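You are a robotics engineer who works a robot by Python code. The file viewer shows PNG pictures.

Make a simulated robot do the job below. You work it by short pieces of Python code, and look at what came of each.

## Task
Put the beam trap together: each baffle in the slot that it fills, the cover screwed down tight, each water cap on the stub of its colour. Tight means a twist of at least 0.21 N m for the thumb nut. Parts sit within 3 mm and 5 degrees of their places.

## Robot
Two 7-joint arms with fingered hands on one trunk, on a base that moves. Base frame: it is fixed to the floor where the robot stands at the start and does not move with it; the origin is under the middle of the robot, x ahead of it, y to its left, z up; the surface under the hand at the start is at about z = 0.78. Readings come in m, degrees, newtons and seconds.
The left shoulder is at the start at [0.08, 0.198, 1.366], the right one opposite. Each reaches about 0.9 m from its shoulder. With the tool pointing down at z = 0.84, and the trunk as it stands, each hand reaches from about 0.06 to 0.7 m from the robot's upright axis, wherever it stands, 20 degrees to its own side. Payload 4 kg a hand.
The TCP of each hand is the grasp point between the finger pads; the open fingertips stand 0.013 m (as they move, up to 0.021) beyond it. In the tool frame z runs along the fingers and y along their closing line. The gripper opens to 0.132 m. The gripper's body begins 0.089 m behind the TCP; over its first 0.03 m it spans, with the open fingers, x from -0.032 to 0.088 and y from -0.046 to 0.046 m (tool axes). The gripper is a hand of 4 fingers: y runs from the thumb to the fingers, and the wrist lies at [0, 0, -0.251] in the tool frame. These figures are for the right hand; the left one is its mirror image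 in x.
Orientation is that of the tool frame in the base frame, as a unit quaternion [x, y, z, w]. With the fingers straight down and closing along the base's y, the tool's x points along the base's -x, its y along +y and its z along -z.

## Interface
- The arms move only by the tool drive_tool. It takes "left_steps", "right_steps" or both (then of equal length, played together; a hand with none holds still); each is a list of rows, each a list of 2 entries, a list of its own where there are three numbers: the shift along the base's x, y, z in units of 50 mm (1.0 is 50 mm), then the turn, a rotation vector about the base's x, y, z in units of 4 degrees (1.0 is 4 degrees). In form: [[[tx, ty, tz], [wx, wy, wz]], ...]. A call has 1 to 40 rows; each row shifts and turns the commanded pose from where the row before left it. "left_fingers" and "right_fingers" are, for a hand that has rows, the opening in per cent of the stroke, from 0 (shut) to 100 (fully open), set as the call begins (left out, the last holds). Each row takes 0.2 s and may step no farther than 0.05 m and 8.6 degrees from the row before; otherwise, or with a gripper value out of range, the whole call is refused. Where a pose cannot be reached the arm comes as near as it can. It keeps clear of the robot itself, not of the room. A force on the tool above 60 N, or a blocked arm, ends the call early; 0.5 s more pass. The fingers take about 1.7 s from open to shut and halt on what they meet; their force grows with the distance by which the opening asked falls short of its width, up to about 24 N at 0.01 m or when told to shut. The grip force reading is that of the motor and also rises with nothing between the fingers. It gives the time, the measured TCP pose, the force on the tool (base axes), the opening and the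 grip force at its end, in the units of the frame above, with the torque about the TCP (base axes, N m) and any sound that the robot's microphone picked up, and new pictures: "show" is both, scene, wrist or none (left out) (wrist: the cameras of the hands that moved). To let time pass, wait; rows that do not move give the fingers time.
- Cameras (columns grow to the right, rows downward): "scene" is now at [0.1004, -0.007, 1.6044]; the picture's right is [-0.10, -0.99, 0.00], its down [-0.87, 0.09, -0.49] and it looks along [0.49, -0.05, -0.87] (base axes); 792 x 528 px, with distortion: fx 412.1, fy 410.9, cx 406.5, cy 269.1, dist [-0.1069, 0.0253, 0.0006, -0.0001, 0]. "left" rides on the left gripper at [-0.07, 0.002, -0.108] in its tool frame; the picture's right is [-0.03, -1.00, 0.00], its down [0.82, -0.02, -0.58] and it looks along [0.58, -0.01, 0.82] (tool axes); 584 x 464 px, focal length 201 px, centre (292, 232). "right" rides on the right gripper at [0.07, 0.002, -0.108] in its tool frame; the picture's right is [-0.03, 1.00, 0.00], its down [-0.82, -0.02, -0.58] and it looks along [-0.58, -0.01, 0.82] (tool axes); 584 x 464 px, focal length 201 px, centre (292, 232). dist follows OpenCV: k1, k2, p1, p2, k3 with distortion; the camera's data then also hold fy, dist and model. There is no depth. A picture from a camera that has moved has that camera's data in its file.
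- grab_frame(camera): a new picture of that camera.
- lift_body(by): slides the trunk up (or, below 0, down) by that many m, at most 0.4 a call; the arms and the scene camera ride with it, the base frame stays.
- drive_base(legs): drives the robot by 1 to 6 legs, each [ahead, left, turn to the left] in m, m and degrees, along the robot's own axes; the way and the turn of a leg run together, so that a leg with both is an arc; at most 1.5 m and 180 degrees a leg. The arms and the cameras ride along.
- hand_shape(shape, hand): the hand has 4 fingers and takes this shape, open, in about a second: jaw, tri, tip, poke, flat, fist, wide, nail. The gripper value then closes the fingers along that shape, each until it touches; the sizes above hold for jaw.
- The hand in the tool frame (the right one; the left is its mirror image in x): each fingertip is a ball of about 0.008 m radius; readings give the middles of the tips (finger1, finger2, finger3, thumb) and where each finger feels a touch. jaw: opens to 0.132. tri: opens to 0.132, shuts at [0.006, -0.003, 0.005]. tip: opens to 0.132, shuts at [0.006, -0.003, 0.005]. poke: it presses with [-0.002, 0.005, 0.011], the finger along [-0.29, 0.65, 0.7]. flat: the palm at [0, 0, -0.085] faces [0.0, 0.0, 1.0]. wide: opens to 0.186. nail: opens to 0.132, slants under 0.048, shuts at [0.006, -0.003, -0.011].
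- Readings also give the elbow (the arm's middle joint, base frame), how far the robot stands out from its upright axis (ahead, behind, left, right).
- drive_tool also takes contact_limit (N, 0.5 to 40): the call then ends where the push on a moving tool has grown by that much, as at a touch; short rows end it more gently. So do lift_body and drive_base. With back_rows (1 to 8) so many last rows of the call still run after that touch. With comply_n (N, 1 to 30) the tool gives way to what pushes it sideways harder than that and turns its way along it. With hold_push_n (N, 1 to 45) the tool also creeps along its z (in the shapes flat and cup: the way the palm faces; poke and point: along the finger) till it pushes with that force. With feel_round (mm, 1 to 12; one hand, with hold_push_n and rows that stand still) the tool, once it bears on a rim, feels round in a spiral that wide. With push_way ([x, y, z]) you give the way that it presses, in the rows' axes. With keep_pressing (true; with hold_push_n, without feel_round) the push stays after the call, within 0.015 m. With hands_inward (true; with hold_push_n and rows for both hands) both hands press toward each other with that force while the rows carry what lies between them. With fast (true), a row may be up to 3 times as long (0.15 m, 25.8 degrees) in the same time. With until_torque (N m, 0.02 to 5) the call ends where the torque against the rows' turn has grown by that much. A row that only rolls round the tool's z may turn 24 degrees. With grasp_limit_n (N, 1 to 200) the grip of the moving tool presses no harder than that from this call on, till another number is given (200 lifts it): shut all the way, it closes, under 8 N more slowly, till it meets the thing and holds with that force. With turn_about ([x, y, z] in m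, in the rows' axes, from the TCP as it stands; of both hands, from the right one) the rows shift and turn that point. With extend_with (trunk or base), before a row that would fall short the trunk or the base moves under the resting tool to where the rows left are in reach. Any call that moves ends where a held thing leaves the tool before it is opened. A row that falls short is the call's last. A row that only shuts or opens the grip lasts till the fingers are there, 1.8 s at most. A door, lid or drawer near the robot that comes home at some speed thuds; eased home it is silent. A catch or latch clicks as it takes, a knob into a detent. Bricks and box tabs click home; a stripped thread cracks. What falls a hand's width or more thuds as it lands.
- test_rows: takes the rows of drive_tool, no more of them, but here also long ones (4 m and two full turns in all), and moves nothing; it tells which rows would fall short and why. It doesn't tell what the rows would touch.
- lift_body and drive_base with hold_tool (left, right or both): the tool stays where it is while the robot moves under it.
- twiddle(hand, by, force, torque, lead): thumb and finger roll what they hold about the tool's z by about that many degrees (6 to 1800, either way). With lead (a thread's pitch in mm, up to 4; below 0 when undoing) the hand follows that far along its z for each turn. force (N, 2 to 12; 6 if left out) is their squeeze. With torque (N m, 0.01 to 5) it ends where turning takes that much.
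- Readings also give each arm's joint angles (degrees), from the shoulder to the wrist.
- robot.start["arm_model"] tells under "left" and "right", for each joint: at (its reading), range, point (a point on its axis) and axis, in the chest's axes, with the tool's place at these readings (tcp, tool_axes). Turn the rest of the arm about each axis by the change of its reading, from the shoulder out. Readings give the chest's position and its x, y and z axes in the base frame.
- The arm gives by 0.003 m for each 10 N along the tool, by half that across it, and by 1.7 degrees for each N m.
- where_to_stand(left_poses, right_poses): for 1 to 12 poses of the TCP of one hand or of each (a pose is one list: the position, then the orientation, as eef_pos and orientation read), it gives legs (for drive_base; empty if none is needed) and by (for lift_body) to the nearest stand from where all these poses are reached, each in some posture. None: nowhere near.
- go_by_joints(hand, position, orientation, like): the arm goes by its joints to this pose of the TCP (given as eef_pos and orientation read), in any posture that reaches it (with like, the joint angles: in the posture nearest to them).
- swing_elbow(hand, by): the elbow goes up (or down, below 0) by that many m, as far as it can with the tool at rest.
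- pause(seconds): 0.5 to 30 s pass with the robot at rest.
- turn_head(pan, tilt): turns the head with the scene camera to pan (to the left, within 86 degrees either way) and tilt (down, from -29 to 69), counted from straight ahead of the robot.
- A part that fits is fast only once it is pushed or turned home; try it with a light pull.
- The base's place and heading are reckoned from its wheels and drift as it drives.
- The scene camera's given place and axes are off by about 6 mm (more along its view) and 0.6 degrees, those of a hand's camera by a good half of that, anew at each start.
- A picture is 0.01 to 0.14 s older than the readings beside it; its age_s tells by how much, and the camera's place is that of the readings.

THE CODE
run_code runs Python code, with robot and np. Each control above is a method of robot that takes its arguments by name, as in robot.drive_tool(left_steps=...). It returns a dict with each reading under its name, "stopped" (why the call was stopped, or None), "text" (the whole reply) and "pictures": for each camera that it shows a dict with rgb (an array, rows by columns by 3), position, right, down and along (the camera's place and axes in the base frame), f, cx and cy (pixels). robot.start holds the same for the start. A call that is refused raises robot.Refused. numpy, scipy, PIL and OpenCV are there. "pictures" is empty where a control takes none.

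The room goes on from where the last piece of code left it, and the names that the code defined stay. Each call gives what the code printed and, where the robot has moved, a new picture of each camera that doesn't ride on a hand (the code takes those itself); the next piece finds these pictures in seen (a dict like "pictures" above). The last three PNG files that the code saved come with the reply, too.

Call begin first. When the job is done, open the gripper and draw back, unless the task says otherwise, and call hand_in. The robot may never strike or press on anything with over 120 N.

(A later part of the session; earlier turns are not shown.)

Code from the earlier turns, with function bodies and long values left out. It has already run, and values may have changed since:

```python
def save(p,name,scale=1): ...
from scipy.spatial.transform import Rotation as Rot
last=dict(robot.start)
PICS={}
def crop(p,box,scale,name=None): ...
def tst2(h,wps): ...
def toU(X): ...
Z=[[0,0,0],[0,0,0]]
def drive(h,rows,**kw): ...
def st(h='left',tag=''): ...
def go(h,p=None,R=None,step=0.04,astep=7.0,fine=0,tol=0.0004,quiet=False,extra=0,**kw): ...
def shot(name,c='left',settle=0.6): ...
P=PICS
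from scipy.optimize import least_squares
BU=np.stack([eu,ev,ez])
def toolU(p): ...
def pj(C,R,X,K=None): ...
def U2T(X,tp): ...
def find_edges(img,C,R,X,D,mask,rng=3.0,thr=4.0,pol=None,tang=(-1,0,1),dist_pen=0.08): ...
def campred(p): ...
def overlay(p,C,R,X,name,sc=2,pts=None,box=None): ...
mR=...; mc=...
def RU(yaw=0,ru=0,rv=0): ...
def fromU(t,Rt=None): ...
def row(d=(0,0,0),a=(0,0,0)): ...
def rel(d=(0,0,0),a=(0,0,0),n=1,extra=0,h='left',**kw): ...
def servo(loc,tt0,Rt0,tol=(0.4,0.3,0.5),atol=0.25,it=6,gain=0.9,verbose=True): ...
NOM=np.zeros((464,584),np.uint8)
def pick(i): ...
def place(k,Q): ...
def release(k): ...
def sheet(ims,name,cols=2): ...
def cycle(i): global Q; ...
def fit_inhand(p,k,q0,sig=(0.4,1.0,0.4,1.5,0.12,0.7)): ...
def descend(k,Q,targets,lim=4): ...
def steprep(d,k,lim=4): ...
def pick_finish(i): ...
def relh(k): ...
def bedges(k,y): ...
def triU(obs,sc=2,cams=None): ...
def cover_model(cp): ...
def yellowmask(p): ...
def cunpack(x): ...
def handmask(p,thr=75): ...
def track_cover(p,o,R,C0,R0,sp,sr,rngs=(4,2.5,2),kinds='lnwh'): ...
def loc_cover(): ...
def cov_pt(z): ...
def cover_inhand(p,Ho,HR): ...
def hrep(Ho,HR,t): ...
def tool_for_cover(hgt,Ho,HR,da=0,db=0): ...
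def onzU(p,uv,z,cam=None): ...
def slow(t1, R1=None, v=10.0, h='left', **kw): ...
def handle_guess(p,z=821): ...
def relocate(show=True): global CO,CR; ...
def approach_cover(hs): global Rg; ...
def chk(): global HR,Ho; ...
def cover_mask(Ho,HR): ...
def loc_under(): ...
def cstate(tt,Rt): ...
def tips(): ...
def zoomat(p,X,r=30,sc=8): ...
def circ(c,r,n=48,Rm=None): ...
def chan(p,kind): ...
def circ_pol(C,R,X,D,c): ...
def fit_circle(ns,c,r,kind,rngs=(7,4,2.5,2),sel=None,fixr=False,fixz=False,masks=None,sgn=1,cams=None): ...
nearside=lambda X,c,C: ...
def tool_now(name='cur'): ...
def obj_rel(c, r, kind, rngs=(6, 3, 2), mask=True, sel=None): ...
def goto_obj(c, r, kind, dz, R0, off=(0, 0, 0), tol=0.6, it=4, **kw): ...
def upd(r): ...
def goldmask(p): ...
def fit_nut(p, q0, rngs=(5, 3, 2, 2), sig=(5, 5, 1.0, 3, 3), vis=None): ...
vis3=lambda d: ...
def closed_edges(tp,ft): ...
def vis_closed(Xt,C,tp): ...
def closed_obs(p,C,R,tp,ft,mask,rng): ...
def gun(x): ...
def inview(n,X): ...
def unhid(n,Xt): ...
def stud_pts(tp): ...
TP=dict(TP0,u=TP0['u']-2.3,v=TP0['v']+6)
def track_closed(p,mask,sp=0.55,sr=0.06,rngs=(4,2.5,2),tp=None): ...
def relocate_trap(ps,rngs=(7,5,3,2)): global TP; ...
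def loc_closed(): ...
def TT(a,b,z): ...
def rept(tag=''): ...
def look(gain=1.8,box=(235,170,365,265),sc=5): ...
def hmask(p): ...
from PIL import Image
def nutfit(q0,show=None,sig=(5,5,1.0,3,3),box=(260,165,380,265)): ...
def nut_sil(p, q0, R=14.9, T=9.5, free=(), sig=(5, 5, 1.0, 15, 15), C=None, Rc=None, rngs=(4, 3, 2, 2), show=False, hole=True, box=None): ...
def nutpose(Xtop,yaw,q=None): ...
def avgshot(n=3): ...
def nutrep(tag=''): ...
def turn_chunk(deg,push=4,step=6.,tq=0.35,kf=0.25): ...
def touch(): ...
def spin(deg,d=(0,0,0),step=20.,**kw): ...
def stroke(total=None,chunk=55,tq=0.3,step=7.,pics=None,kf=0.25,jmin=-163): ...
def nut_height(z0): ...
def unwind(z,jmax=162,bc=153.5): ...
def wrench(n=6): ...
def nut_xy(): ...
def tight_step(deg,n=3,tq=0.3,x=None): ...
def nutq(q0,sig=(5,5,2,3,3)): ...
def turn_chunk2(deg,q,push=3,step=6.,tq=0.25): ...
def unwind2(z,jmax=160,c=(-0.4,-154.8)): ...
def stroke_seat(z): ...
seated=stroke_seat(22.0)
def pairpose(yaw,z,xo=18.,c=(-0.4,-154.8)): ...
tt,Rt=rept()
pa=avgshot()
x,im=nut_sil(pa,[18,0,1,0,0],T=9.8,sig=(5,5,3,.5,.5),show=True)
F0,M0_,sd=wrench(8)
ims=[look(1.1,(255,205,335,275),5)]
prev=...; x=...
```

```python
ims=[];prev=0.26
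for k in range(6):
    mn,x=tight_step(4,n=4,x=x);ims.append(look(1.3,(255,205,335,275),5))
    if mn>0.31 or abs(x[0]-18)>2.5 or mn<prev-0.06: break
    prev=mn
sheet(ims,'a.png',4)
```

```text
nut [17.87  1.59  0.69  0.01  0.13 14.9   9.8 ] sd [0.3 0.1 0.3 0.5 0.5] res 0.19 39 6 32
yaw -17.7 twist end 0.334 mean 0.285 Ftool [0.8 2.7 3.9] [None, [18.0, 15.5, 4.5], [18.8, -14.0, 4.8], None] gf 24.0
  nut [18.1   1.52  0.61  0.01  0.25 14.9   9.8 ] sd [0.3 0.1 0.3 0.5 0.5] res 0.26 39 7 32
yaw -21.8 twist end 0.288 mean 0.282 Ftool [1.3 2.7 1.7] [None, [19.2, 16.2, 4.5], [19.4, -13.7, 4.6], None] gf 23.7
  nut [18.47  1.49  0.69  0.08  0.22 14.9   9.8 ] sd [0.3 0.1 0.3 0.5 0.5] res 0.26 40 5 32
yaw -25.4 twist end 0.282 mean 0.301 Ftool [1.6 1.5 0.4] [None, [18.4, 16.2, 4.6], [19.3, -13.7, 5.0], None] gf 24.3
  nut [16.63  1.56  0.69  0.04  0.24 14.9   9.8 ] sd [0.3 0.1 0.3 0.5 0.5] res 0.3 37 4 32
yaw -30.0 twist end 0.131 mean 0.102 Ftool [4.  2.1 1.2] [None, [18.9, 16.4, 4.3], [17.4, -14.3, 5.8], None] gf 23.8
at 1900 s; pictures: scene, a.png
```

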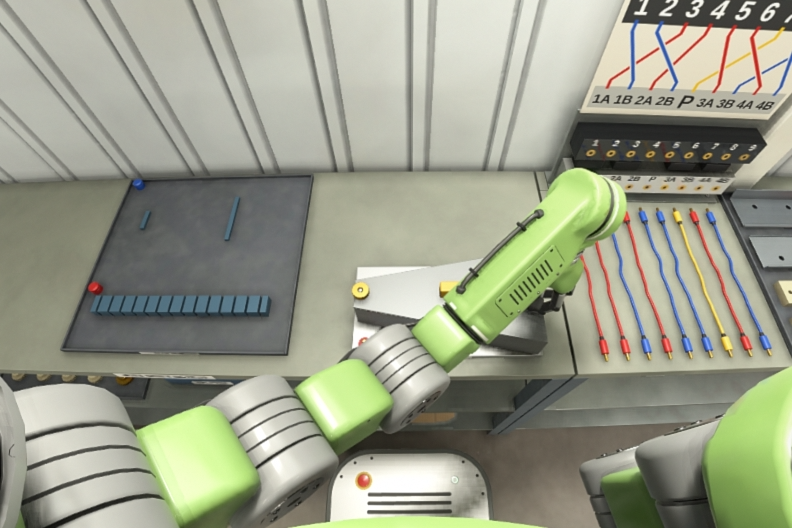

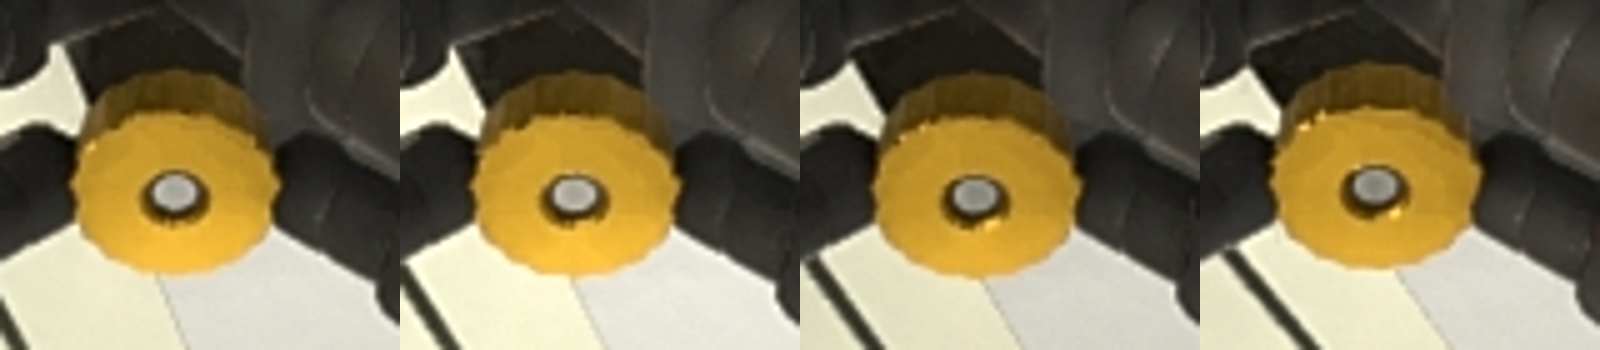

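```python
print([l for l in last['text'].split('\n') if 'sound' in l or 'heard' in l])
r=drive('left',[Z]*8,fingers=38)
rept();print(touch())
tt,Rt=toolU(P['cur'])
r=drive('left',[row((0,0,0.2),(0,0,5))]*7,turn_about=list(map(float,BU.T@(Rt@np.array([18,0,0]))/1000)),until_torque=0.2)
servo(loc_closed,*pairpose(5,21.8),tol=(0.6,0.6,0.6),atol=0.4,it=3,verbose=False)
for k in range(4):
    tt,Rt=rept();x=nut_xy()
    e=np.array([x[0]-18,x[1]-0.8,0])
    if abs(e[0])<0.4 and abs(e[1])<0.8: break
    rel(Rt@e*0.9,extra=1)
r=drive('left',[Z]*8,fingers=0,grasp_limit_n=200)
rept();print(touch(),tips(),last['left_finger_gap'])
x=nut_xy();ims=[look(1.1,(255,205,335,275),5)];prev=0
for k in range(7):
    mn,x=tight_step(3.5,n=4,x=x);ims.append(look(1.1,(255,205,335,275),5))
    if mn>0.285 or abs(x[0]-18)>2.5 or mn<prev-0.06: break
    prev=mn
sheet(ims,'a.png',4)
```

```text
[]
 abz [ -13.14 -145.93   20.06] ang [  0.27  -0.17 -30.04] F [ 0.2 -0.  -0.2] M [-0.02 -0.01  0.01] gf 0.0 res 0.13 68
[None, None, None, None]
 abz [ -18.25 -156.41   21.9 ] ang [-0.11 -0.21  4.82] F [ 0.2 -0.2 -0.1] M [-0.   -0.01 -0.03] gf 0.0 res 0.15 120
  nut [17.05 -0.25  0.57  0.03  0.25 14.9   9.8 ] sd [0.2 0.1 0.3 0.5 0.5] res 0.31 52 24 32
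 abz [ -18.22 -155.7    21.83] ang [-0.03 -0.25  4.85] F [-0.1 -0.3 -0.1] M [-0.02  0.    0.01] gf 0.0 res 0.1 125
  nut [16.87  0.59  0.51  0.13  0.27 14.9   9.8 ] sd [0.2 0.1 0.3 0.5 0.4] res 0.3 52 26 32
 abz [ -19.47 -155.73   22.  ] ang [-0.07 -0.19  4.84] F [-0.  -0.1  0.3] M [0.01 0.04 0.  ] gf 0.1 res 0.16 122
  nut [18.26  0.64  0.59  0.04  0.21 14.9   9.8 ] sd [0.2 0.1 0.3 0.5 0.5] res 0.32 52 25 32
 abz [ -19.48 -156.07   21.5 ] ang [-0.07 -0.11  4.81] F [-0.2 -0.6 -2. ] M [-0.02  0.06 -0.01] gf 23.5 res 0.15 117
[None, [0.0192, 0.0154, 0.0057], [0.0176, -0.0145, 0.004], None] [[-18.7, 5.9, 3.5], [17.8, 19.1, 4.5], [18.6, -20.1, 4.7], [-18.9, -4.3, 3.8]] 0.0076
  nut [18.93  0.23  0.69  0.08  0.2  14.9   9.8 ] sd [0.3 0.1 0.3 0.5 0.5] res 0.29 45 6 32
  nut [18.8   0.53  0.73  0.23  0.1  14.9   9.8 ] sd [0.3 0.1 0.3 0.5 0.5] res 0.38 45 6 32
yaw 1.9 twist end 0.092 mean 0.111 Ftool [-2.5  1.3  2.8] [None, [17.6, 14.6, 5.0], [18.7, -15.4, 3.8], None] gf 24.3
  nut [18.15  0.39  0.82  0.15  0.09 14.9   9.8 ] sd [0.3 0.1 0.3 0.5 0.5] res 0.37 45 9 32
yaw -1.6 twist end 0.183 mean 0.206 Ftool [-4.8  0.8  0.9] [None, [18.8, 14.6, 5.4], [19.0, -15.4, 3.7], None] gf 24.0
  nut [17.66  0.08  0.8   0.15  0.04 14.9   9.8 ] sd [0.3 0.1 0.3 0.5 0.5] res 0.34 43 7 32
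yaw -4.8 twist end 0.279 mean 0.289 Ftool [-3.5 -2.   0.9] [None, [18.3, 14.6, 5.6], [18.7, -15.2, 4.0], None] gf 24.0
at 1926 s; pictures: scene, a.png
```

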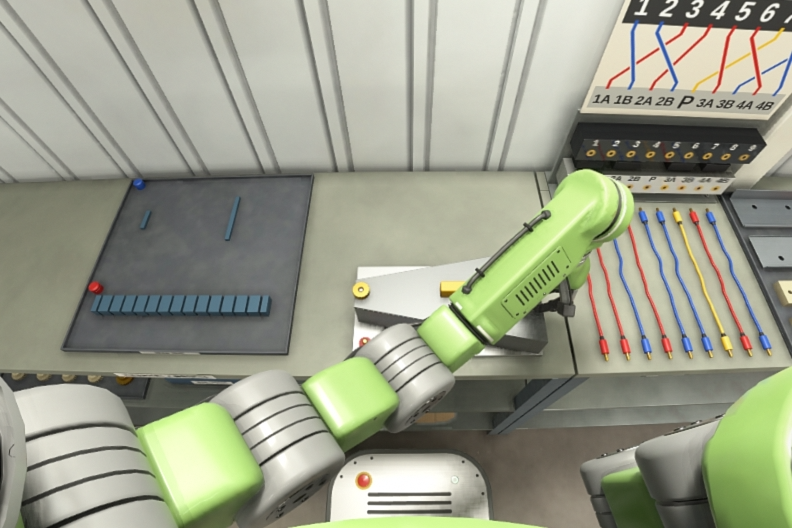

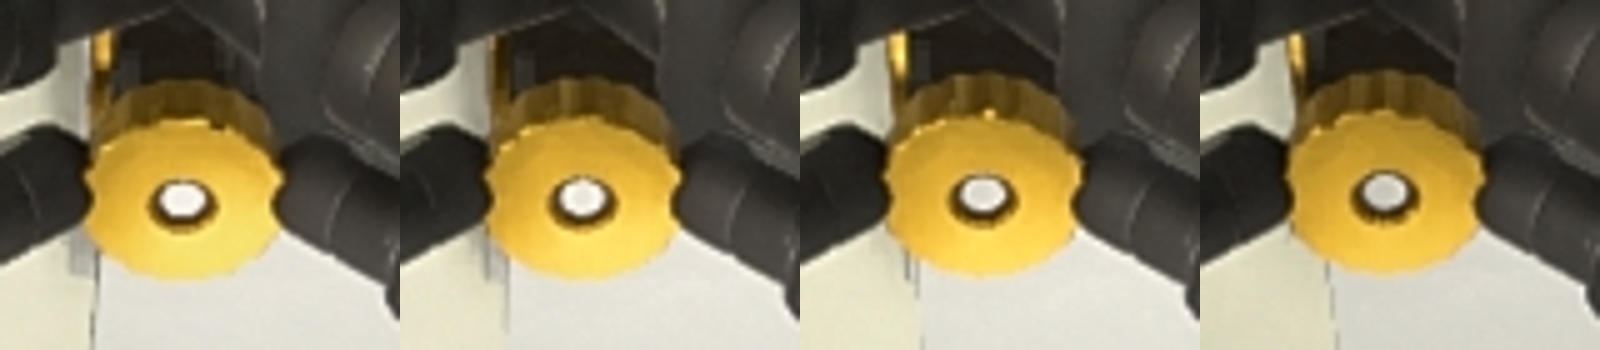

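```python
r=drive('left',[Z]*8,fingers=38)
rept();print(touch())
r=rel((0,0,45),n=7,contact_limit=4)
SB=154
print(tst2('left',[fromU(*pairpose(20,70,c=(0,153.3))),fromU(*pairpose(20,21,c=(0,153.3))),fromU(*pairpose(0,21,c=(0,153.3)))]))
go('left',*fromU(*pairpose(15,66,c=(0,153.3))),step=0.03,quiet=True)
servo(loc_closed,*pairpose(15,42,c=(0,153.3)),tol=(1,1,1.0),atol=0.4,it=3,verbose=False)
rept();print(last['left_joint angles']);nut_height(20)
save(P['cur'],'a.png',1.5)
```

```text
abz [ -18.14 -153.55   21.55] ang [ 0.16  0.19 -4.33] F [ 0.2 -0.1 -0. ] M [0.   0.   0.02] gf 0.1 res 0.1 109
[None, None, None, None]
5 every row is in reach
 abz [-16.75 149.55  41.95] ang [ 0.22 -0.2  14.76] F [-0.2 -0.  -0.1] M [-0.02  0.    0.02] gf 0.1 res 0.19 131
[-20.2, -25.4, 64.8, 78.1, 107.9, 161.4, 52.7]
  nut [16.91  1.25 21.54  0.15  0.03 14.9   9.8 ] sd [0.4 0.1 0.6 0.8 0.9] res 0.2 51 19 32
  nut top [ -0.02 152.83  20.47] on the stud axis z [  0.31 152.92  19.98]
at 1943 s; pictures: scene, a.png
```

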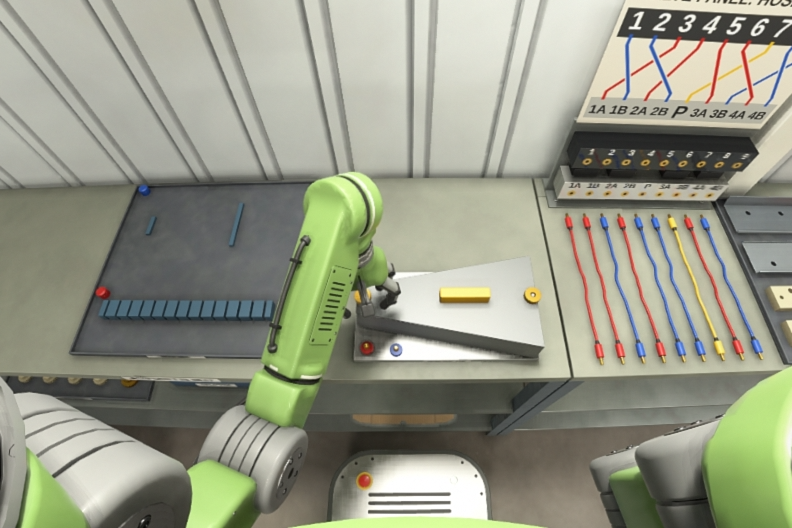

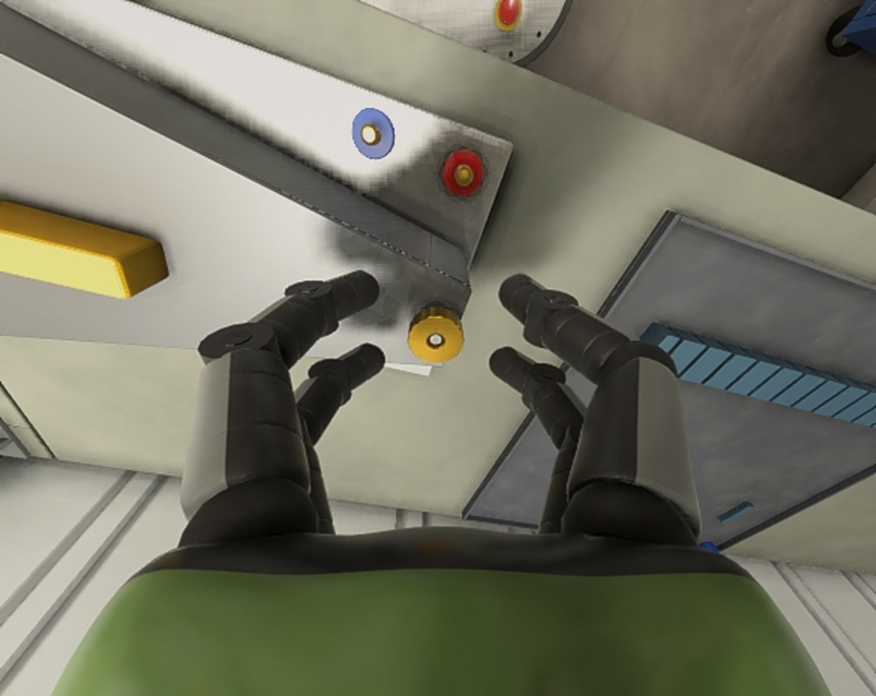

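```python
r=rel((0,0,-20),n=7,contact_limit=3,extra=1)
servo(loc_closed,*pairpose(15,21.0,c=(0,153.3)),tol=(0.6,0.6,0.6),atol=0.4,it=3,verbose=False)
for k in range(4):
    tt,Rt=rept();x=nut_xy()
    e=np.array([x[0]-17.8,x[1]-0.8,0])
    if abs(e[0])<0.4 and abs(e[1])<0.8: break
    rel(Rt@e*0.9,extra=1)
F0,M0_,sd=wrench(6);print(F0,M0_,sd)
r=drive('left',[Z]*8,fingers=0,grasp_limit_n=200)
rept();print(touch(),tips(),last['left_finger_gap'])
x=nut_xy();ims=[look(1.1,(255,205,335,275),5)];prev=0
for k in range(7):
    mn,x=tight_step(3.5,n=4,x=x);ims.append(look(1.1,(255,205,335,275),5))
    if mn>0.265 or abs(x[0]-18)>2.5 or mn<prev-0.06: break
    prev=mn
sheet(ims,'a.png',4)
```

```text
abz [-17.39 148.07  20.16] ang [ 0.18 -0.21 14.77] F [-0.2 -0.1  0.3] M [-0.02 -0.03  0.03] gf 0.1 res 0.16 113
  nut [18.55  0.27  0.57 -0.02  0.28 14.9   9.8 ] sd [0.3 0.1 0.2 0.5 0.5] res 0.24 52 16 32
 abz [-17.38 148.06  20.16] ang [ 0.18 -0.2  14.77] F [-0.  -0.3 -0.1] M [ 0.    0.02 -0.01] gf 0.0 res 0.14 115
  nut [18.41  0.27  0.48 -0.01  0.41 14.9   9.8 ] sd [0.2 0.1 0.2 0.5 0.5] res 0.22 52 22 32
 abz [-15.7  148.36  20.04] ang [ 0.17 -0.19 14.81] F [ 0.1 -0.   0. ] M [-0.02 -0.02 -0.01] gf 0.1 res 0.16 116
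  nut [16.76  0.01  0.47 -0.02  0.27 14.9   9.8 ] sd [0.3 0.1 0.3 0.5 0.5] res 0.31 52 16 32
 abz [-17.32 149.38  20.88] ang [ 0.18 -0.24 14.78] F [ 0.3 -0.3 -0. ] M [-0.01 -0.01  0.  ] gf 0.1 res 0.14 115
  nut [17.59  1.56  0.68 -0.05  0.3  14.9   9.8 ] sd [0.3 0.1 0.3 0.5 0.5] res 0.2 51 12 32
[-0.0336 -0.0304 -0.1183] [ 0.0006 -0.0052  0.0067] 0.013743685418725535
 abz [-17.05 149.82  19.98] ang [ 0.13 -0.08 14.8 ] F [ 0.4  0.2 -1.9] M [-0.02  0.01  0.05] gf 24.2 res 0.16 117
[None, [0.0173, 0.0168, 0.0055], [0.0187, -0.0134, 0.0048], None] [[-18.4, 7.6, 4.3], [18.5, 21.2, 4.6], [17.9, -17.8, 5.1], [-19.1, -2.0, 4.7]] 0.0048
  nut [18.    1.69  0.7   0.03  0.32 14.9   9.8 ] sd [0.3 0.1 0.3 0.5 0.5] res 0.24 39 4 32
  nut [18.    1.46  0.75  0.1   0.19 14.9   9.8 ] sd [0.3 0.1 0.3 0.5 0.5] res 0.25 39 6 32
yaw 11.4 twist end 0.036 mean 0.023 Ftool [-0.5 -1.7  1.7] [None, [19.3, 16.7, 4.6], [18.1, -14.4, 4.9], None] gf 24.2
  nut [18.32  1.61  0.74  0.17  0.15 14.9   9.8 ] sd [0.3 0.1 0.3 0.5 0.5] res 0.33 40 7 32
yaw 8.1 twist end 0.154 mean 0.140 Ftool [ 0.1 -0.3  1. ] [None, [18.6, 16.1, 5.5], [17.6, -13.5, 5.0], None] gf 24.1
  nut [18.28  1.72  0.79  0.05  0.09 14.9   9.8 ] sd [0.3 0.1 0.3 0.5 0.5] res 0.27 40 5 32
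yaw 4.7 twist end 0.179 mean 0.176 Ftool [-0.1  0.9  1.7] [None, [18.5, 15.9, 4.2], [17.9, -13.9, 5.3], None] gf 24.1
  nut [18.22  1.83  0.8   0.09  0.08 14.9   9.8 ] sd [0.3 0.1 0.3 0.5 0.5] res 0.26 39 6 32
yaw 1.2 twist end 0.259 mean 0.233 Ftool [0.6 1.8 1.7] [None, [18.1, 15.6, 4.6], [19.0, -12.6, 5.6], None] gf 23.4
  nut [18.12  1.68  0.73  0.13  0.08 14.9   9.8 ] sd [0.3 0.1 0.3 0.5 0.5] res 0.29 39 6 32
yaw -2.2 twist end 0.242 mean 0.278 Ftool [ 0.1 -0.6  1.5] [None, [17.6, 16.0, 5.8], [19.1, -14.1, 4.2], None] gf 24.0
at 1974 s; pictures: scene, a.png
```

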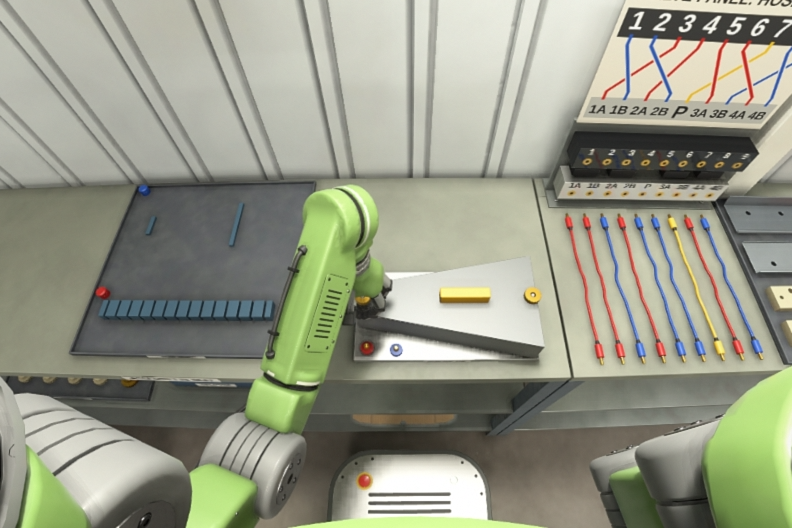

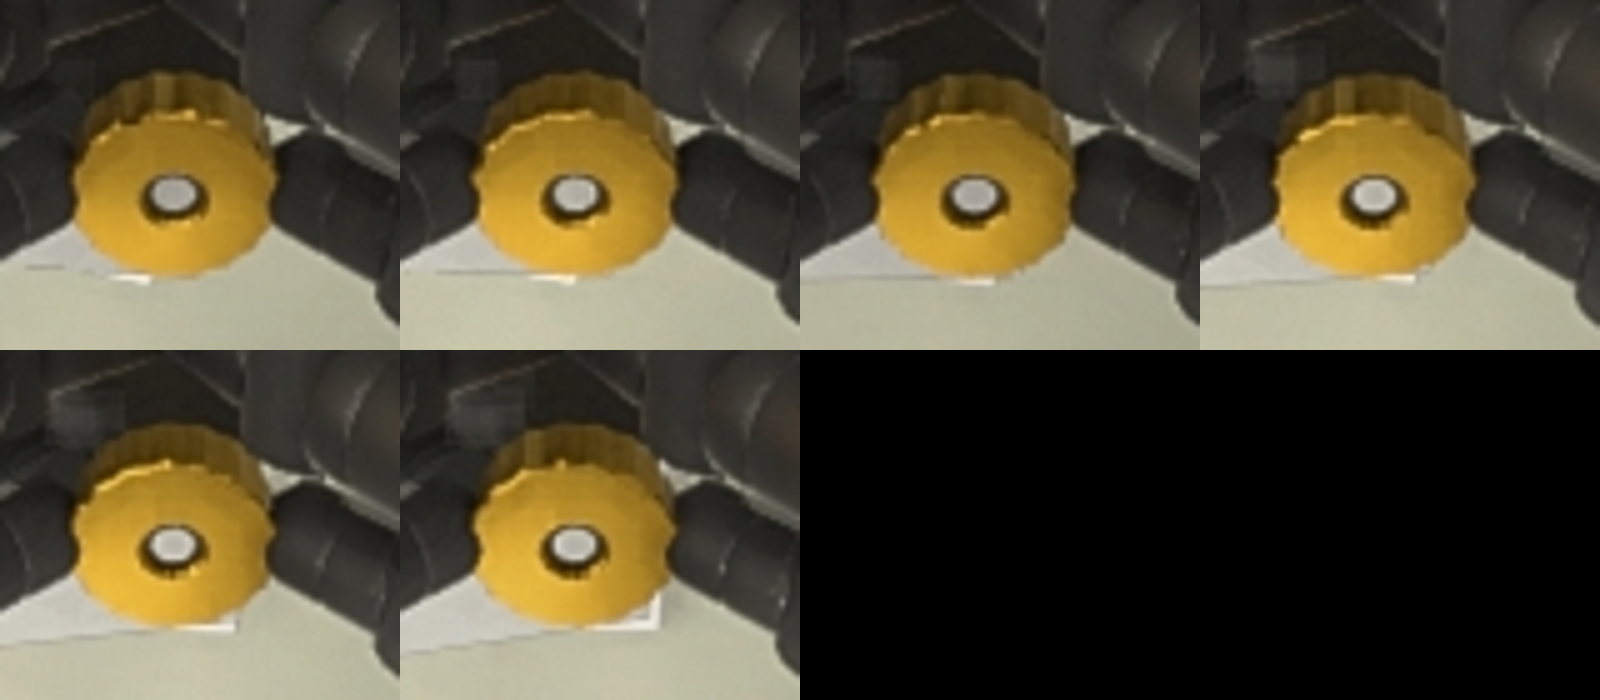

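```python
r=drive('left',[Z]*8,fingers=38)
rept();print(touch())
r=rel((0,0,45),n=7,contact_limit=4)
go('left',*fromU([560,-200,940],RU(0)),quiet=True)
r=upd(robot.drive_base(legs=[[0.010,0.335,0]]))
print(r['stopped'],[l for l in r['text'].split('\n') if l.startswith('robot') or l.startswith('stop') or 'sound' in l])
st();print(toU(last['chest position']),toU(last['right_eef_pos']))
go('left',*fromU([540,270,860],RU(0)),quiet=True)
p=shot('C0');save(p,'a.png',2);st();print(last['left_joint angles'])
```

```text
abz [-17.47 154.43  20.31] ang [-0.1  -0.13 -2.77] F [ 0.1  0.3 -0.4] M [-0.02  0.02  0.02] gf 0.0 res 0.18 130
[None, None, None, None]
None ['robot x, y, heading: [0.0815, -0.0059, 11.2]']
 left t 1983.7 uvz [575.3 130.3 938. ] rot [-0.01 -0.11 -0.66] F [-0.6  0.1 -0.6] M [ 0.02 -0.02  0.02] gap 0.0495 gf 0.0 stop None
[ 0.0798 -0.0241  1.2952] [ 0.2567 -0.6839  0.9168]
 left t 1985.8 uvz [540.8 268.6 858.8] rot [-0.23  0.02 -0.21] F [-0.4  0.3  0.2] M [0.03 0.01 0.03] gap 0.0495 gf 0.1 stop None
[14.9, -15.9, 58.2, 68.8, 123.1, 144.3, 18.4]
at 1986 s; pictures: scene, a.png
```

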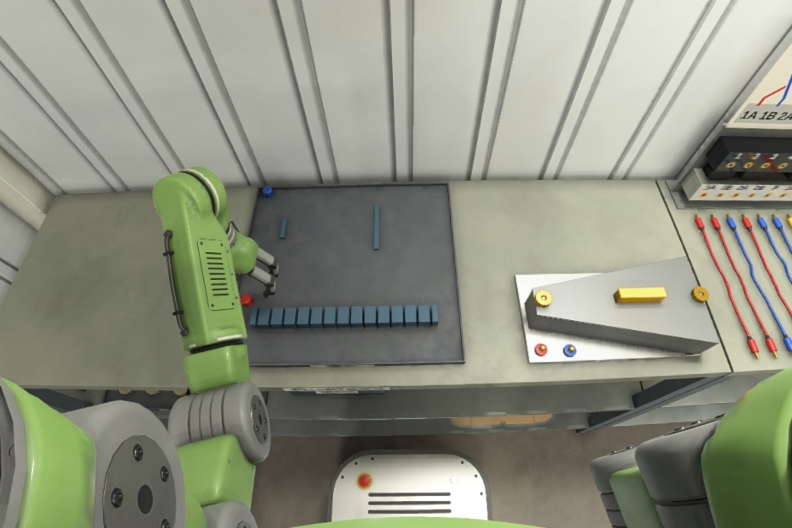

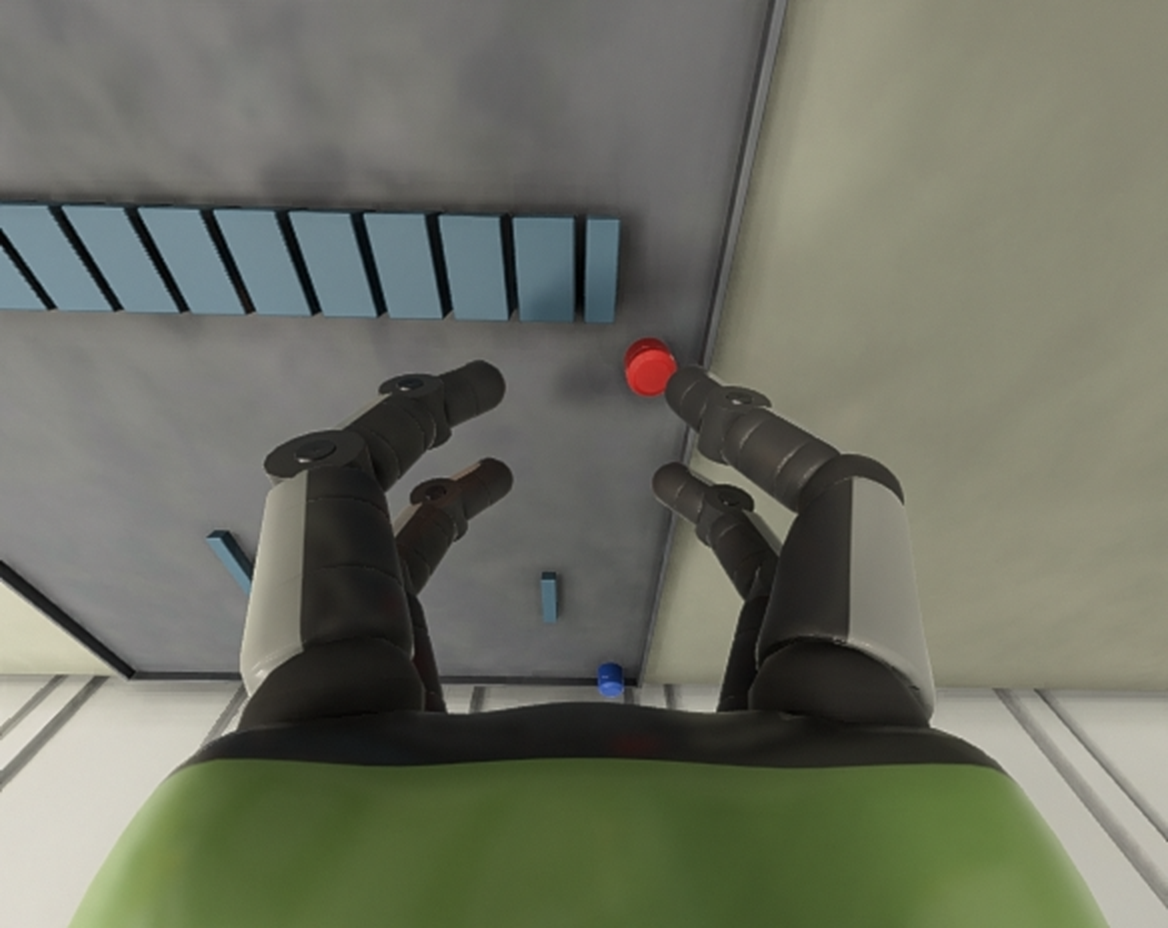

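```python
p=P['C0'];C,R=campred(p)
def back(px,z,C,R):
    f=lambda x:pj(C,R,np.array([[x[0],x[1],z]]))[0][0]-px
    return least_squares(f,C[:2]+[30,0]).x
for nm,px,z in [('comb end near',(309.5,109),805),('comb end far',(307,161),805),('cap top',(325.5,186),802.6),('rim in',(352,180),792),('rim out',(356,180),792),('blue',(305.5,343),802.6),('rim far',(300,341),792),('rim in far',(320,330),792)]:
    print(nm,np.round(back(np.array(px),z,C,R),1))
go('left',*fromU([545,312,850],RU(-90)),quiet=True)
p=shot('C1');save(p,'a.png',2);st();print(last['left_joint angles'])
C,R=campred(p);c=pj(C,R,np.array([[545,294,795.]]))[0][0].astype(int)
Image.fromarray(np.asarray(crop(p,(c[0]-40,c[1]-40,c[0]+40,c[1]+40),10))).save('b.png')
```

```text
comb end near [479.8 278.7]
comb end far [515.6 279.3]
cap top [537.5 297.2]
rim in [535.5 322.8]
rim out [535.5 326.5]
blue [817.5 297.2]
rim far [832.8 289. ]
rim in far [795.1 320.6]
 left t 1989.3 uvz [544.  312.2 852.7] rot [ -0.01  -0.13 -89.62] F [ 0.2 -0.2 -0.3] M [-0.01  0.01 -0.04] gap 0.0495 gf 0.2 stop None
[20.8, -17.6, 69.6, 52.8, 131.6, 132.4, -68.2]
at 1989 s; pictures: scene, a.png, b.png
```

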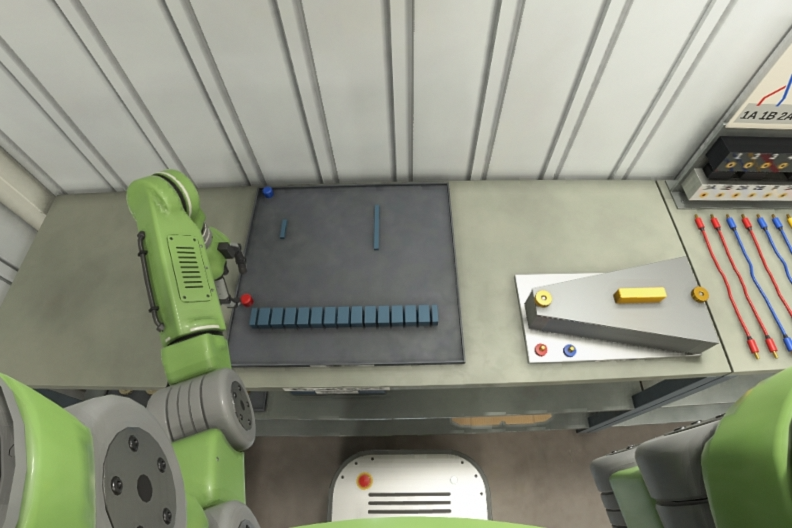

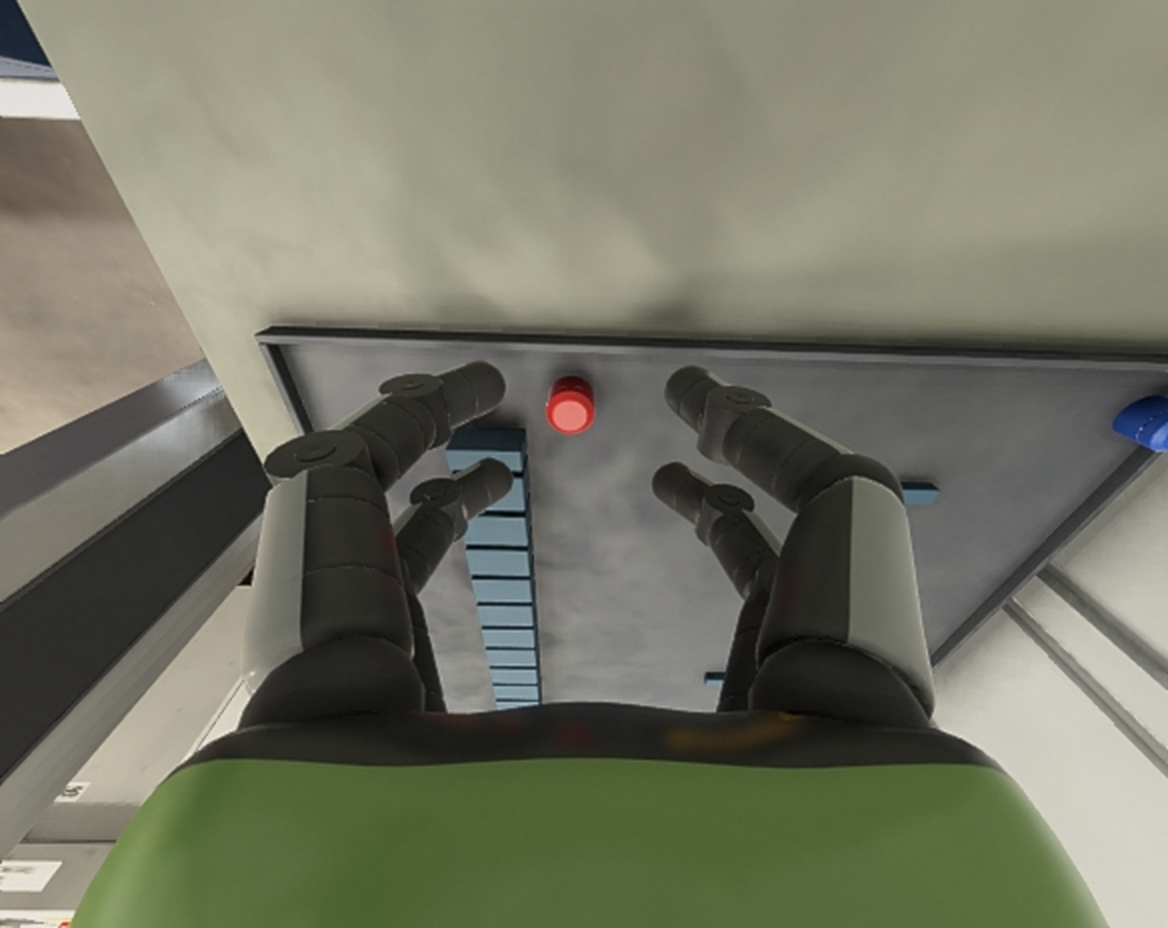

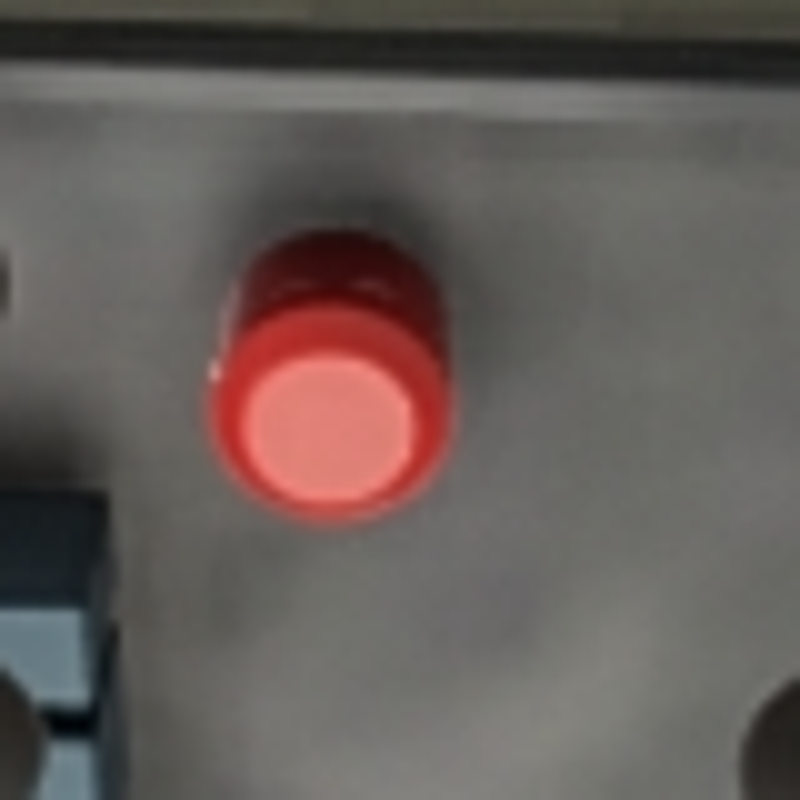

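```python
CD=dict(r1=7.7,R=11.2,h1=2.6,Rb=11.0,H=18.)
def cap_model(c,Rm,cd):
    # c: centre of the flat top; Rm z runs from the top to the mouth
    a,b=circ(c,cd['r1'],32,Rm);d,e=circ(c+Rm[:,2]*cd['h1'],cd['R'],64,Rm);f,g=circ(c+Rm[:,2]*cd['H'],cd['Rb'],64,Rm)
    return np.vstack([a,d,f]),np.vstack([b,e,g])
def cap_obs(p,C,Rc,c,Rm,cd,kind,rng):
    im=np.asarray(p['rgb']).astype(np.float32);col=chan(p,kind);gray=im.mean(2)
    X,D=cap_model(c,Rm,cd);cs=[c,c+Rm[:,2]*cd['h1'],c+Rm[:,2]*cd['H']];sl=[slice(0,32),slice(32,96),slice(96,160)]
    pol=np.concatenate([circ_pol(C,Rc,X[s],D[s],k) for s,k in zip(sl,cs)])
    nr=np.vstack([X[s]-k for s,k in zip(sl,cs)]);nr/=np.linalg.norm(nr,axis=1)[:,None];v=C-X;v/=np.linalg.norm(v,axis=1)[:,None];face=(v*nr).sum(1)
    m,n,ok,g=find_edges(col,C,Rc,X,D,NOM,rng,thr=5,pol=pol,tang=(-.5,0,.5))
    m2,n2,ok2,g2=find_edges(gray,C,Rc,X,D,NOM,min(rng,2),thr=3,tang=(-.5,0,.5))
    m[:32]=m2[:32];ok[:32]=ok2[:32];ok[32:96]&=face[32:96]<0.0;ok[96:]&=face[96:]>0.05
    return m,n,ok
def cap_fit(p,q0,kind,cd=None,sig=(5,5,1,5,5),rngs=(4,3,2,2),vis=None,show=False,wtop=0.7):
    cd=cd or CD;x=np.array(q0,float);x0=x.copy();RM=lambda x:Rot.from_rotvec([x[3],x[4],0],degrees=True).as_matrix()
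    w=np.r_[np.ones(32)*wtop,np.ones(128)]
    for rng in rngs:
        m,n,ok=cap_obs(p,mc,mR,x[:3],RM(x),cd,kind,rng)
        if vis is not None: ok&=vis(cap_model(x[:3],RM(x),cd)[0]-x[:3],np.arange(160))
        def f(x):
            r=((pj(mc,mR,cap_model(x[:3],RM(x),cd)[0][ok])[0]-m[ok])*n[ok]).sum(1);sc=rng/4
            return np.r_[w[ok]*np.sign(r)*sc*np.sqrt(np.log1p((r/sc)**2))/0.5,(x-x0)/np.array(sig)]
        x=least_squares(f,x).x
    X=cap_model(x[:3],RM(x),cd)[0];r=((pj(mc,mR,X[ok])[0]-m[ok])*n[ok]).sum(1)
    print('  cap',np.round(x,2),'res',round(float(np.median(abs(r))),2),ok[:32].sum(),ok[32:96].sum(),ok[96:].sum())
    c=pj(mc,mR,x[None,:3])[0][0].astype(int);box=(c[0]-32,c[1]-36,c[0]+32,c[1]+24)
    p2=dict(p);p2['rgb']=np.clip(np.asarray(p['rgb']).astype(float)*1.4,0,255)
    return x,overlay(p2,mc,mR,X[::2],None,9,pts=m[ok],box=box)
r=drive('left',[Z]*2,fingers=28)
go('left',*fromU([537.5,315,822],RU(-90)),step=0.01,quiet=True)
pa=avgshot();PICS['C2']=pa
go('left',*fromU([537.5,270,824],RU(-90)),step=0.01,quiet=True)
pa=avgshot();PICS['C3']=pa
go('left',*fromU([537.5,370,824],RU(-90)),step=0.02,quiet=True)
pa=avgshot();PICS['C4']=pa
go('left',*fromU([537.5,315,822],RU(-90)),step=0.02,quiet=True)
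ns=['C0','C1','C2','C3','C4'];cams={n:campred(P[n]) for n in ns}
y=np.r_[537.5,297.2,802.6,7.7,11.2,2.6,11,18,np.zeros(3*len(ns))];keys=['r1','R','h1','Rb','H'];RD=RU(0)
for rng in (5,3,2,2):
    cd=dict(zip(keys,y[3:8]));obs={n:cap_obs(P[n],cams[n][0]+y[8+3*i:11+3*i],cams[n][1],y[:3],RD,cd,'red',rng) for i,n in enumerate(ns)}
    def f(y):
        cd=dict(zip(keys,y[3:8]));X=cap_model(y[:3],RD,cd)[0];rr=[]
        for i,n in enumerate(ns):
            m,nn,ok=obs[n];r=((pj(cams[n][0]+y[8+3*i:11+3*i],cams[n][1],X[ok])[0]-m[ok])*nn[ok]).sum(1);sc=rng/4;rr.append(np.sign(r)*sc*np.sqrt(np.log1p((r/sc)**2))/0.5)
        return np.r_[np.concatenate(rr),y[8:]/0.5]
    y=least_squares(f,y).x
print(np.round(y,2));CD=dict(zip(keys,y[3:8]));CR=y[:3].copy()
ims=[]
for i,n in enumerate(ns):
    C=cams[n][0]+y[8+3*i:11+3*i];c=pj(C,cams[n][1],y[None,:3])[0][0].astype(int);p2=dict(P[n]);p2['rgb']=np.clip(P[n]['rgb']*1.4,0,255)
    ims.append(overlay(p2,C,cams[n][1],cap_model(y[:3],RD,CD)[0][::2],None,8,box=(c[0]-32,c[1]-36,c[0]+32,c[1]+28)))
sheet(ims,'a.png',3)
```

```text
[538.2  297.31 805.13   7.61  10.67   2.15  10.61  18.92   0.04   0.21   0.43   0.15   0.25  -0.3   -0.17  -0.99   0.44   0.07   0.1   -0.35  -0.08   0.43
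  -0.21]
at 1997 s; pictures: scene, a.png
```

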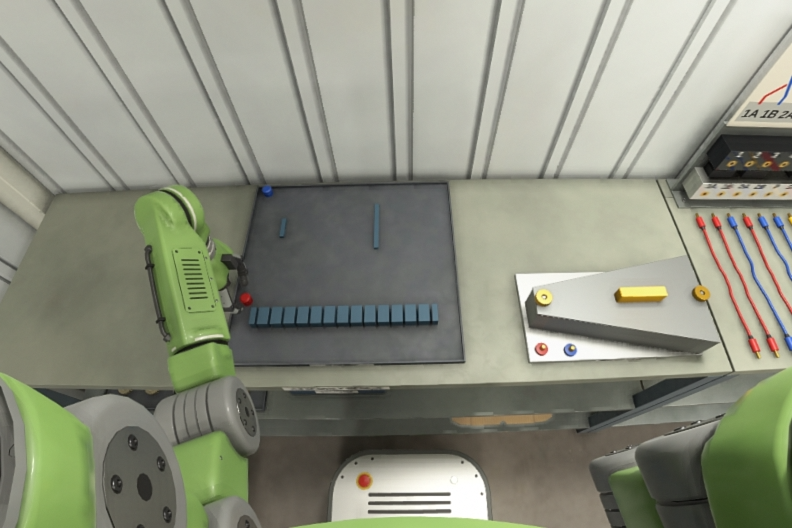

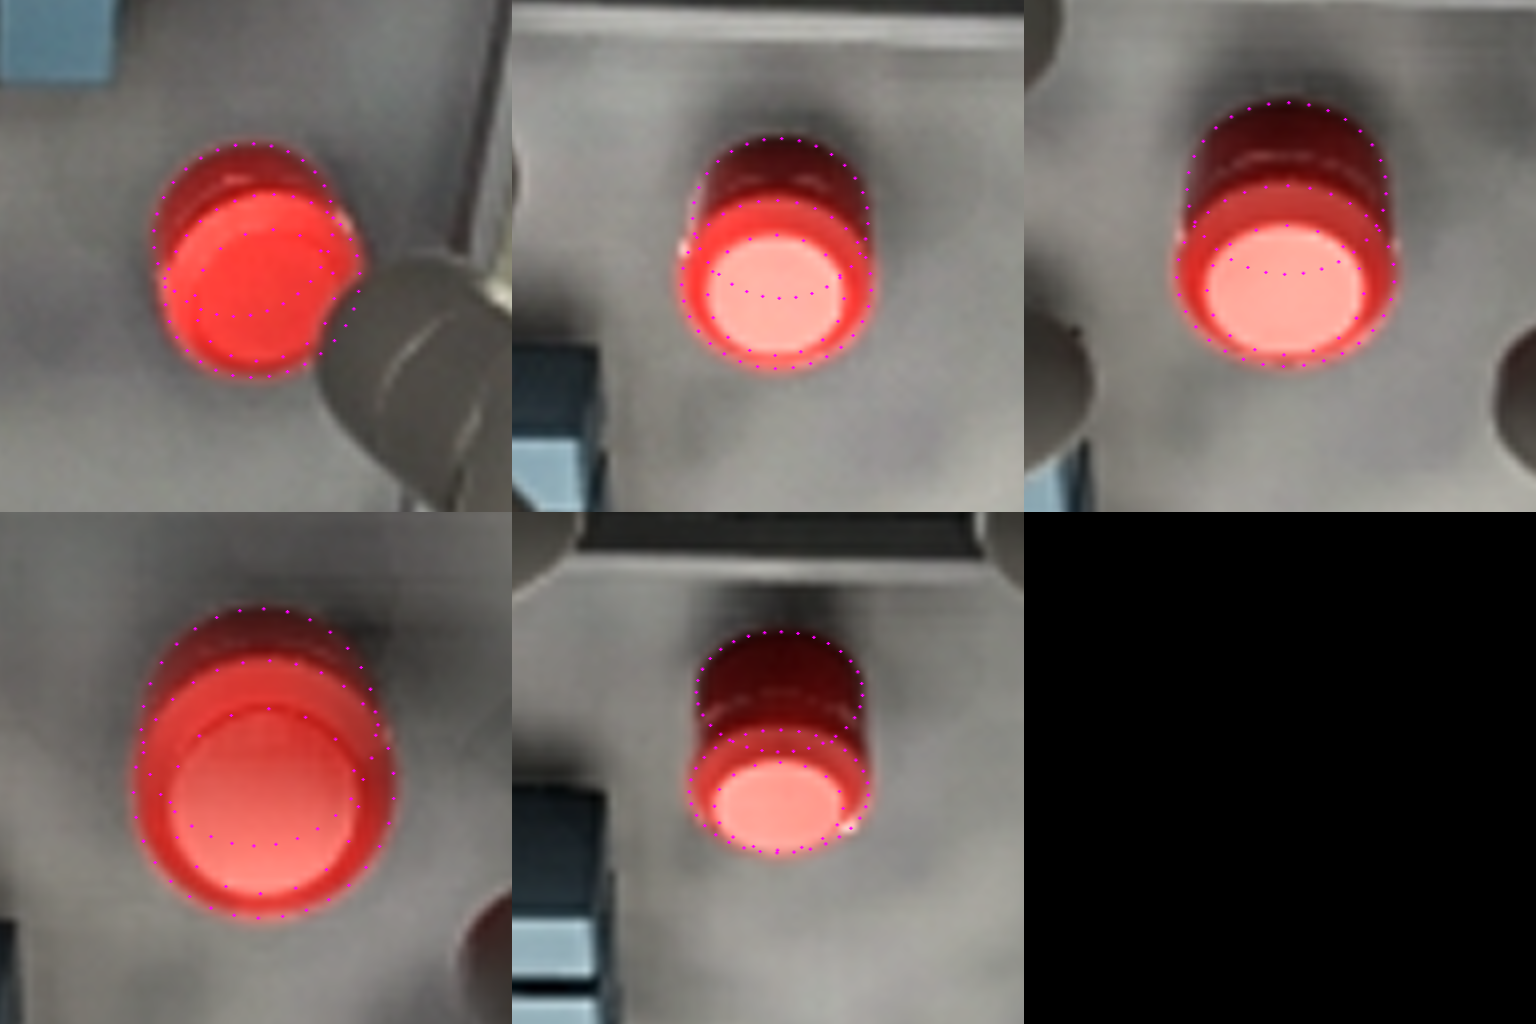

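```python
def cap_center(kind,q0,target,R0,tol=(0.5,0.8,0.8),it=4,sig=(5,5,3,.3,.3),cw=None):
    q=np.array(q0,float)
    for k in range(it+1):
        pa=avgshot(2);tt,Rt=toolU(pa)
        q[3:]=Rot.from_matrix(Rt.T@RU(R0)).as_rotvec(degrees=True)[:2]
        if cw is not None: q[:3]=Rt.T@(cw-tt)
        q,im=cap_fit(pa,q,kind,sig=sig)
        e=q[:3]-target;print('   e',np.round(e,2),'world',np.round(tt+Rt@q[:3],1))
        if np.all(abs(e)<tol) or k==it: break
        rel(Rt@e*0.85,n=max(1,int(np.linalg.norm(e)/3)),extra=1,contact_limit=3);q[:3]=q[:3]-e*0.85
    return q,im
q,im=cap_center('red',[18,0,17,0,0],np.array([18,0,15.]),-90,cw=CR,sig=(5,5,0.7,.3,.3),it=2)
r=rel((0,0,-15.5),n=6,contact_limit=2,extra=1)
q,i0=cap_center('red',[18,0,-1,0,0],np.array([18,0,-1.5]),-90,cw=CR,sig=(5,5,0.7,.3,.3),it=3)
print(touch());st()
r=drive('left',[Z]*8,fingers=0,grasp_limit_n=12)
pa=avgshot(2);st();print(touch(),tips())
q,i1=cap_fit(pa,q,'red',sig=(5,5,0.7,3,3))
r=rel((0,0,12),n=4,extra=1)
pa=avgshot(2);st();print(touch(),tips())
q,i2=cap_fit(pa,q,'red',sig=(5,5,0.7,3,3))
sheet([i0,i1,i2],'a.png',3)
```

```text
cap [18.47  0.76 16.18  0.15  0.04] res 0.06 32 35 27
   e [0.47 0.76 1.18] world [538.4 296.5 805.5]
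  cap [16.86 -0.3  14.9   0.19  0.04] res 0.11 32 34 28
   e [-1.14 -0.3  -0.1 ] world [538.2 297.3 805.7]
  cap [17.95 -0.45 15.51  0.19  0.06] res 0.07 32 34 28
   e [-0.05 -0.45  0.51] world [537.7 297.7 805.5]
  cap [16.37  0.13  0.55  0.23  0.04] res 0.11 32 35 28
   e [-1.63  0.13  2.05] world [537.  297.6 805.3]
  cap [18.55 -0.02 -0.75  0.14  0.12] res 0.09 32 34 28
   e [ 0.55 -0.02  0.75] world [538.1 297.5 805. ]
  cap [17.8  -0.37 -2.35  0.15  0.02] res 0.13 32 34 28
   e [-0.2  -0.37 -0.85] world [538.  298.  805.1]
  cap [18.11  0.28 -2.01  0.19  0.06] res 0.14 32 35 28
   e [ 0.11  0.28 -0.51] world [537.5 297.5 805.2]
[None, None, None, None]
 left t 2006.2 uvz [538.1 316.9 803.3] rot [  0.01   0.13 -89.62] F [ 0.3 -0.1  1. ] M [-0.03 -0.01 -0.01] gap 0.0367 gf 0.0 stop None
 left t 2010.0 uvz [538.2 316.8 803.3] rot [  0.01   0.13 -89.62] F [0.  0.7 0.5] M [-0.04  0.01  0.  ] gap 0.0034 gf 12.0 stop None
[None, [0.0199, 0.0125, 0.0057], [0.0175, -0.01, 0.0053], None] [[-18.0, 5.6, 4.6], [17.4, 16.7, 4.9], [18.0, -15.0, 3.9], [-18.9, -3.9, 4.6]]
  cap [18.36  1.49 -2.87  3.52 -0.64] res 0.21 32 34 28
 left t 2011.8 uvz [538.5 317.2 816.3] rot [  0.01   0.13 -89.62] F [0.8 0.1 0.2] M [-0.03  0.01 -0.02] gap 0.0034 gf 11.8 stop None
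[None, [0.0189, 0.0111, 0.0047], [0.0185, -0.0101, 0.0051], None] [[-18.0, 5.6, 4.6], [17.4, 16.7, 4.9], [18.0, -15.0, 3.9], [-18.9, -3.9, 4.6]]
  cap [18.16  1.5  -3.03  2.93 -0.4 ] res 0.14 32 34 28
at 2012 s; pictures: scene, a.png
```

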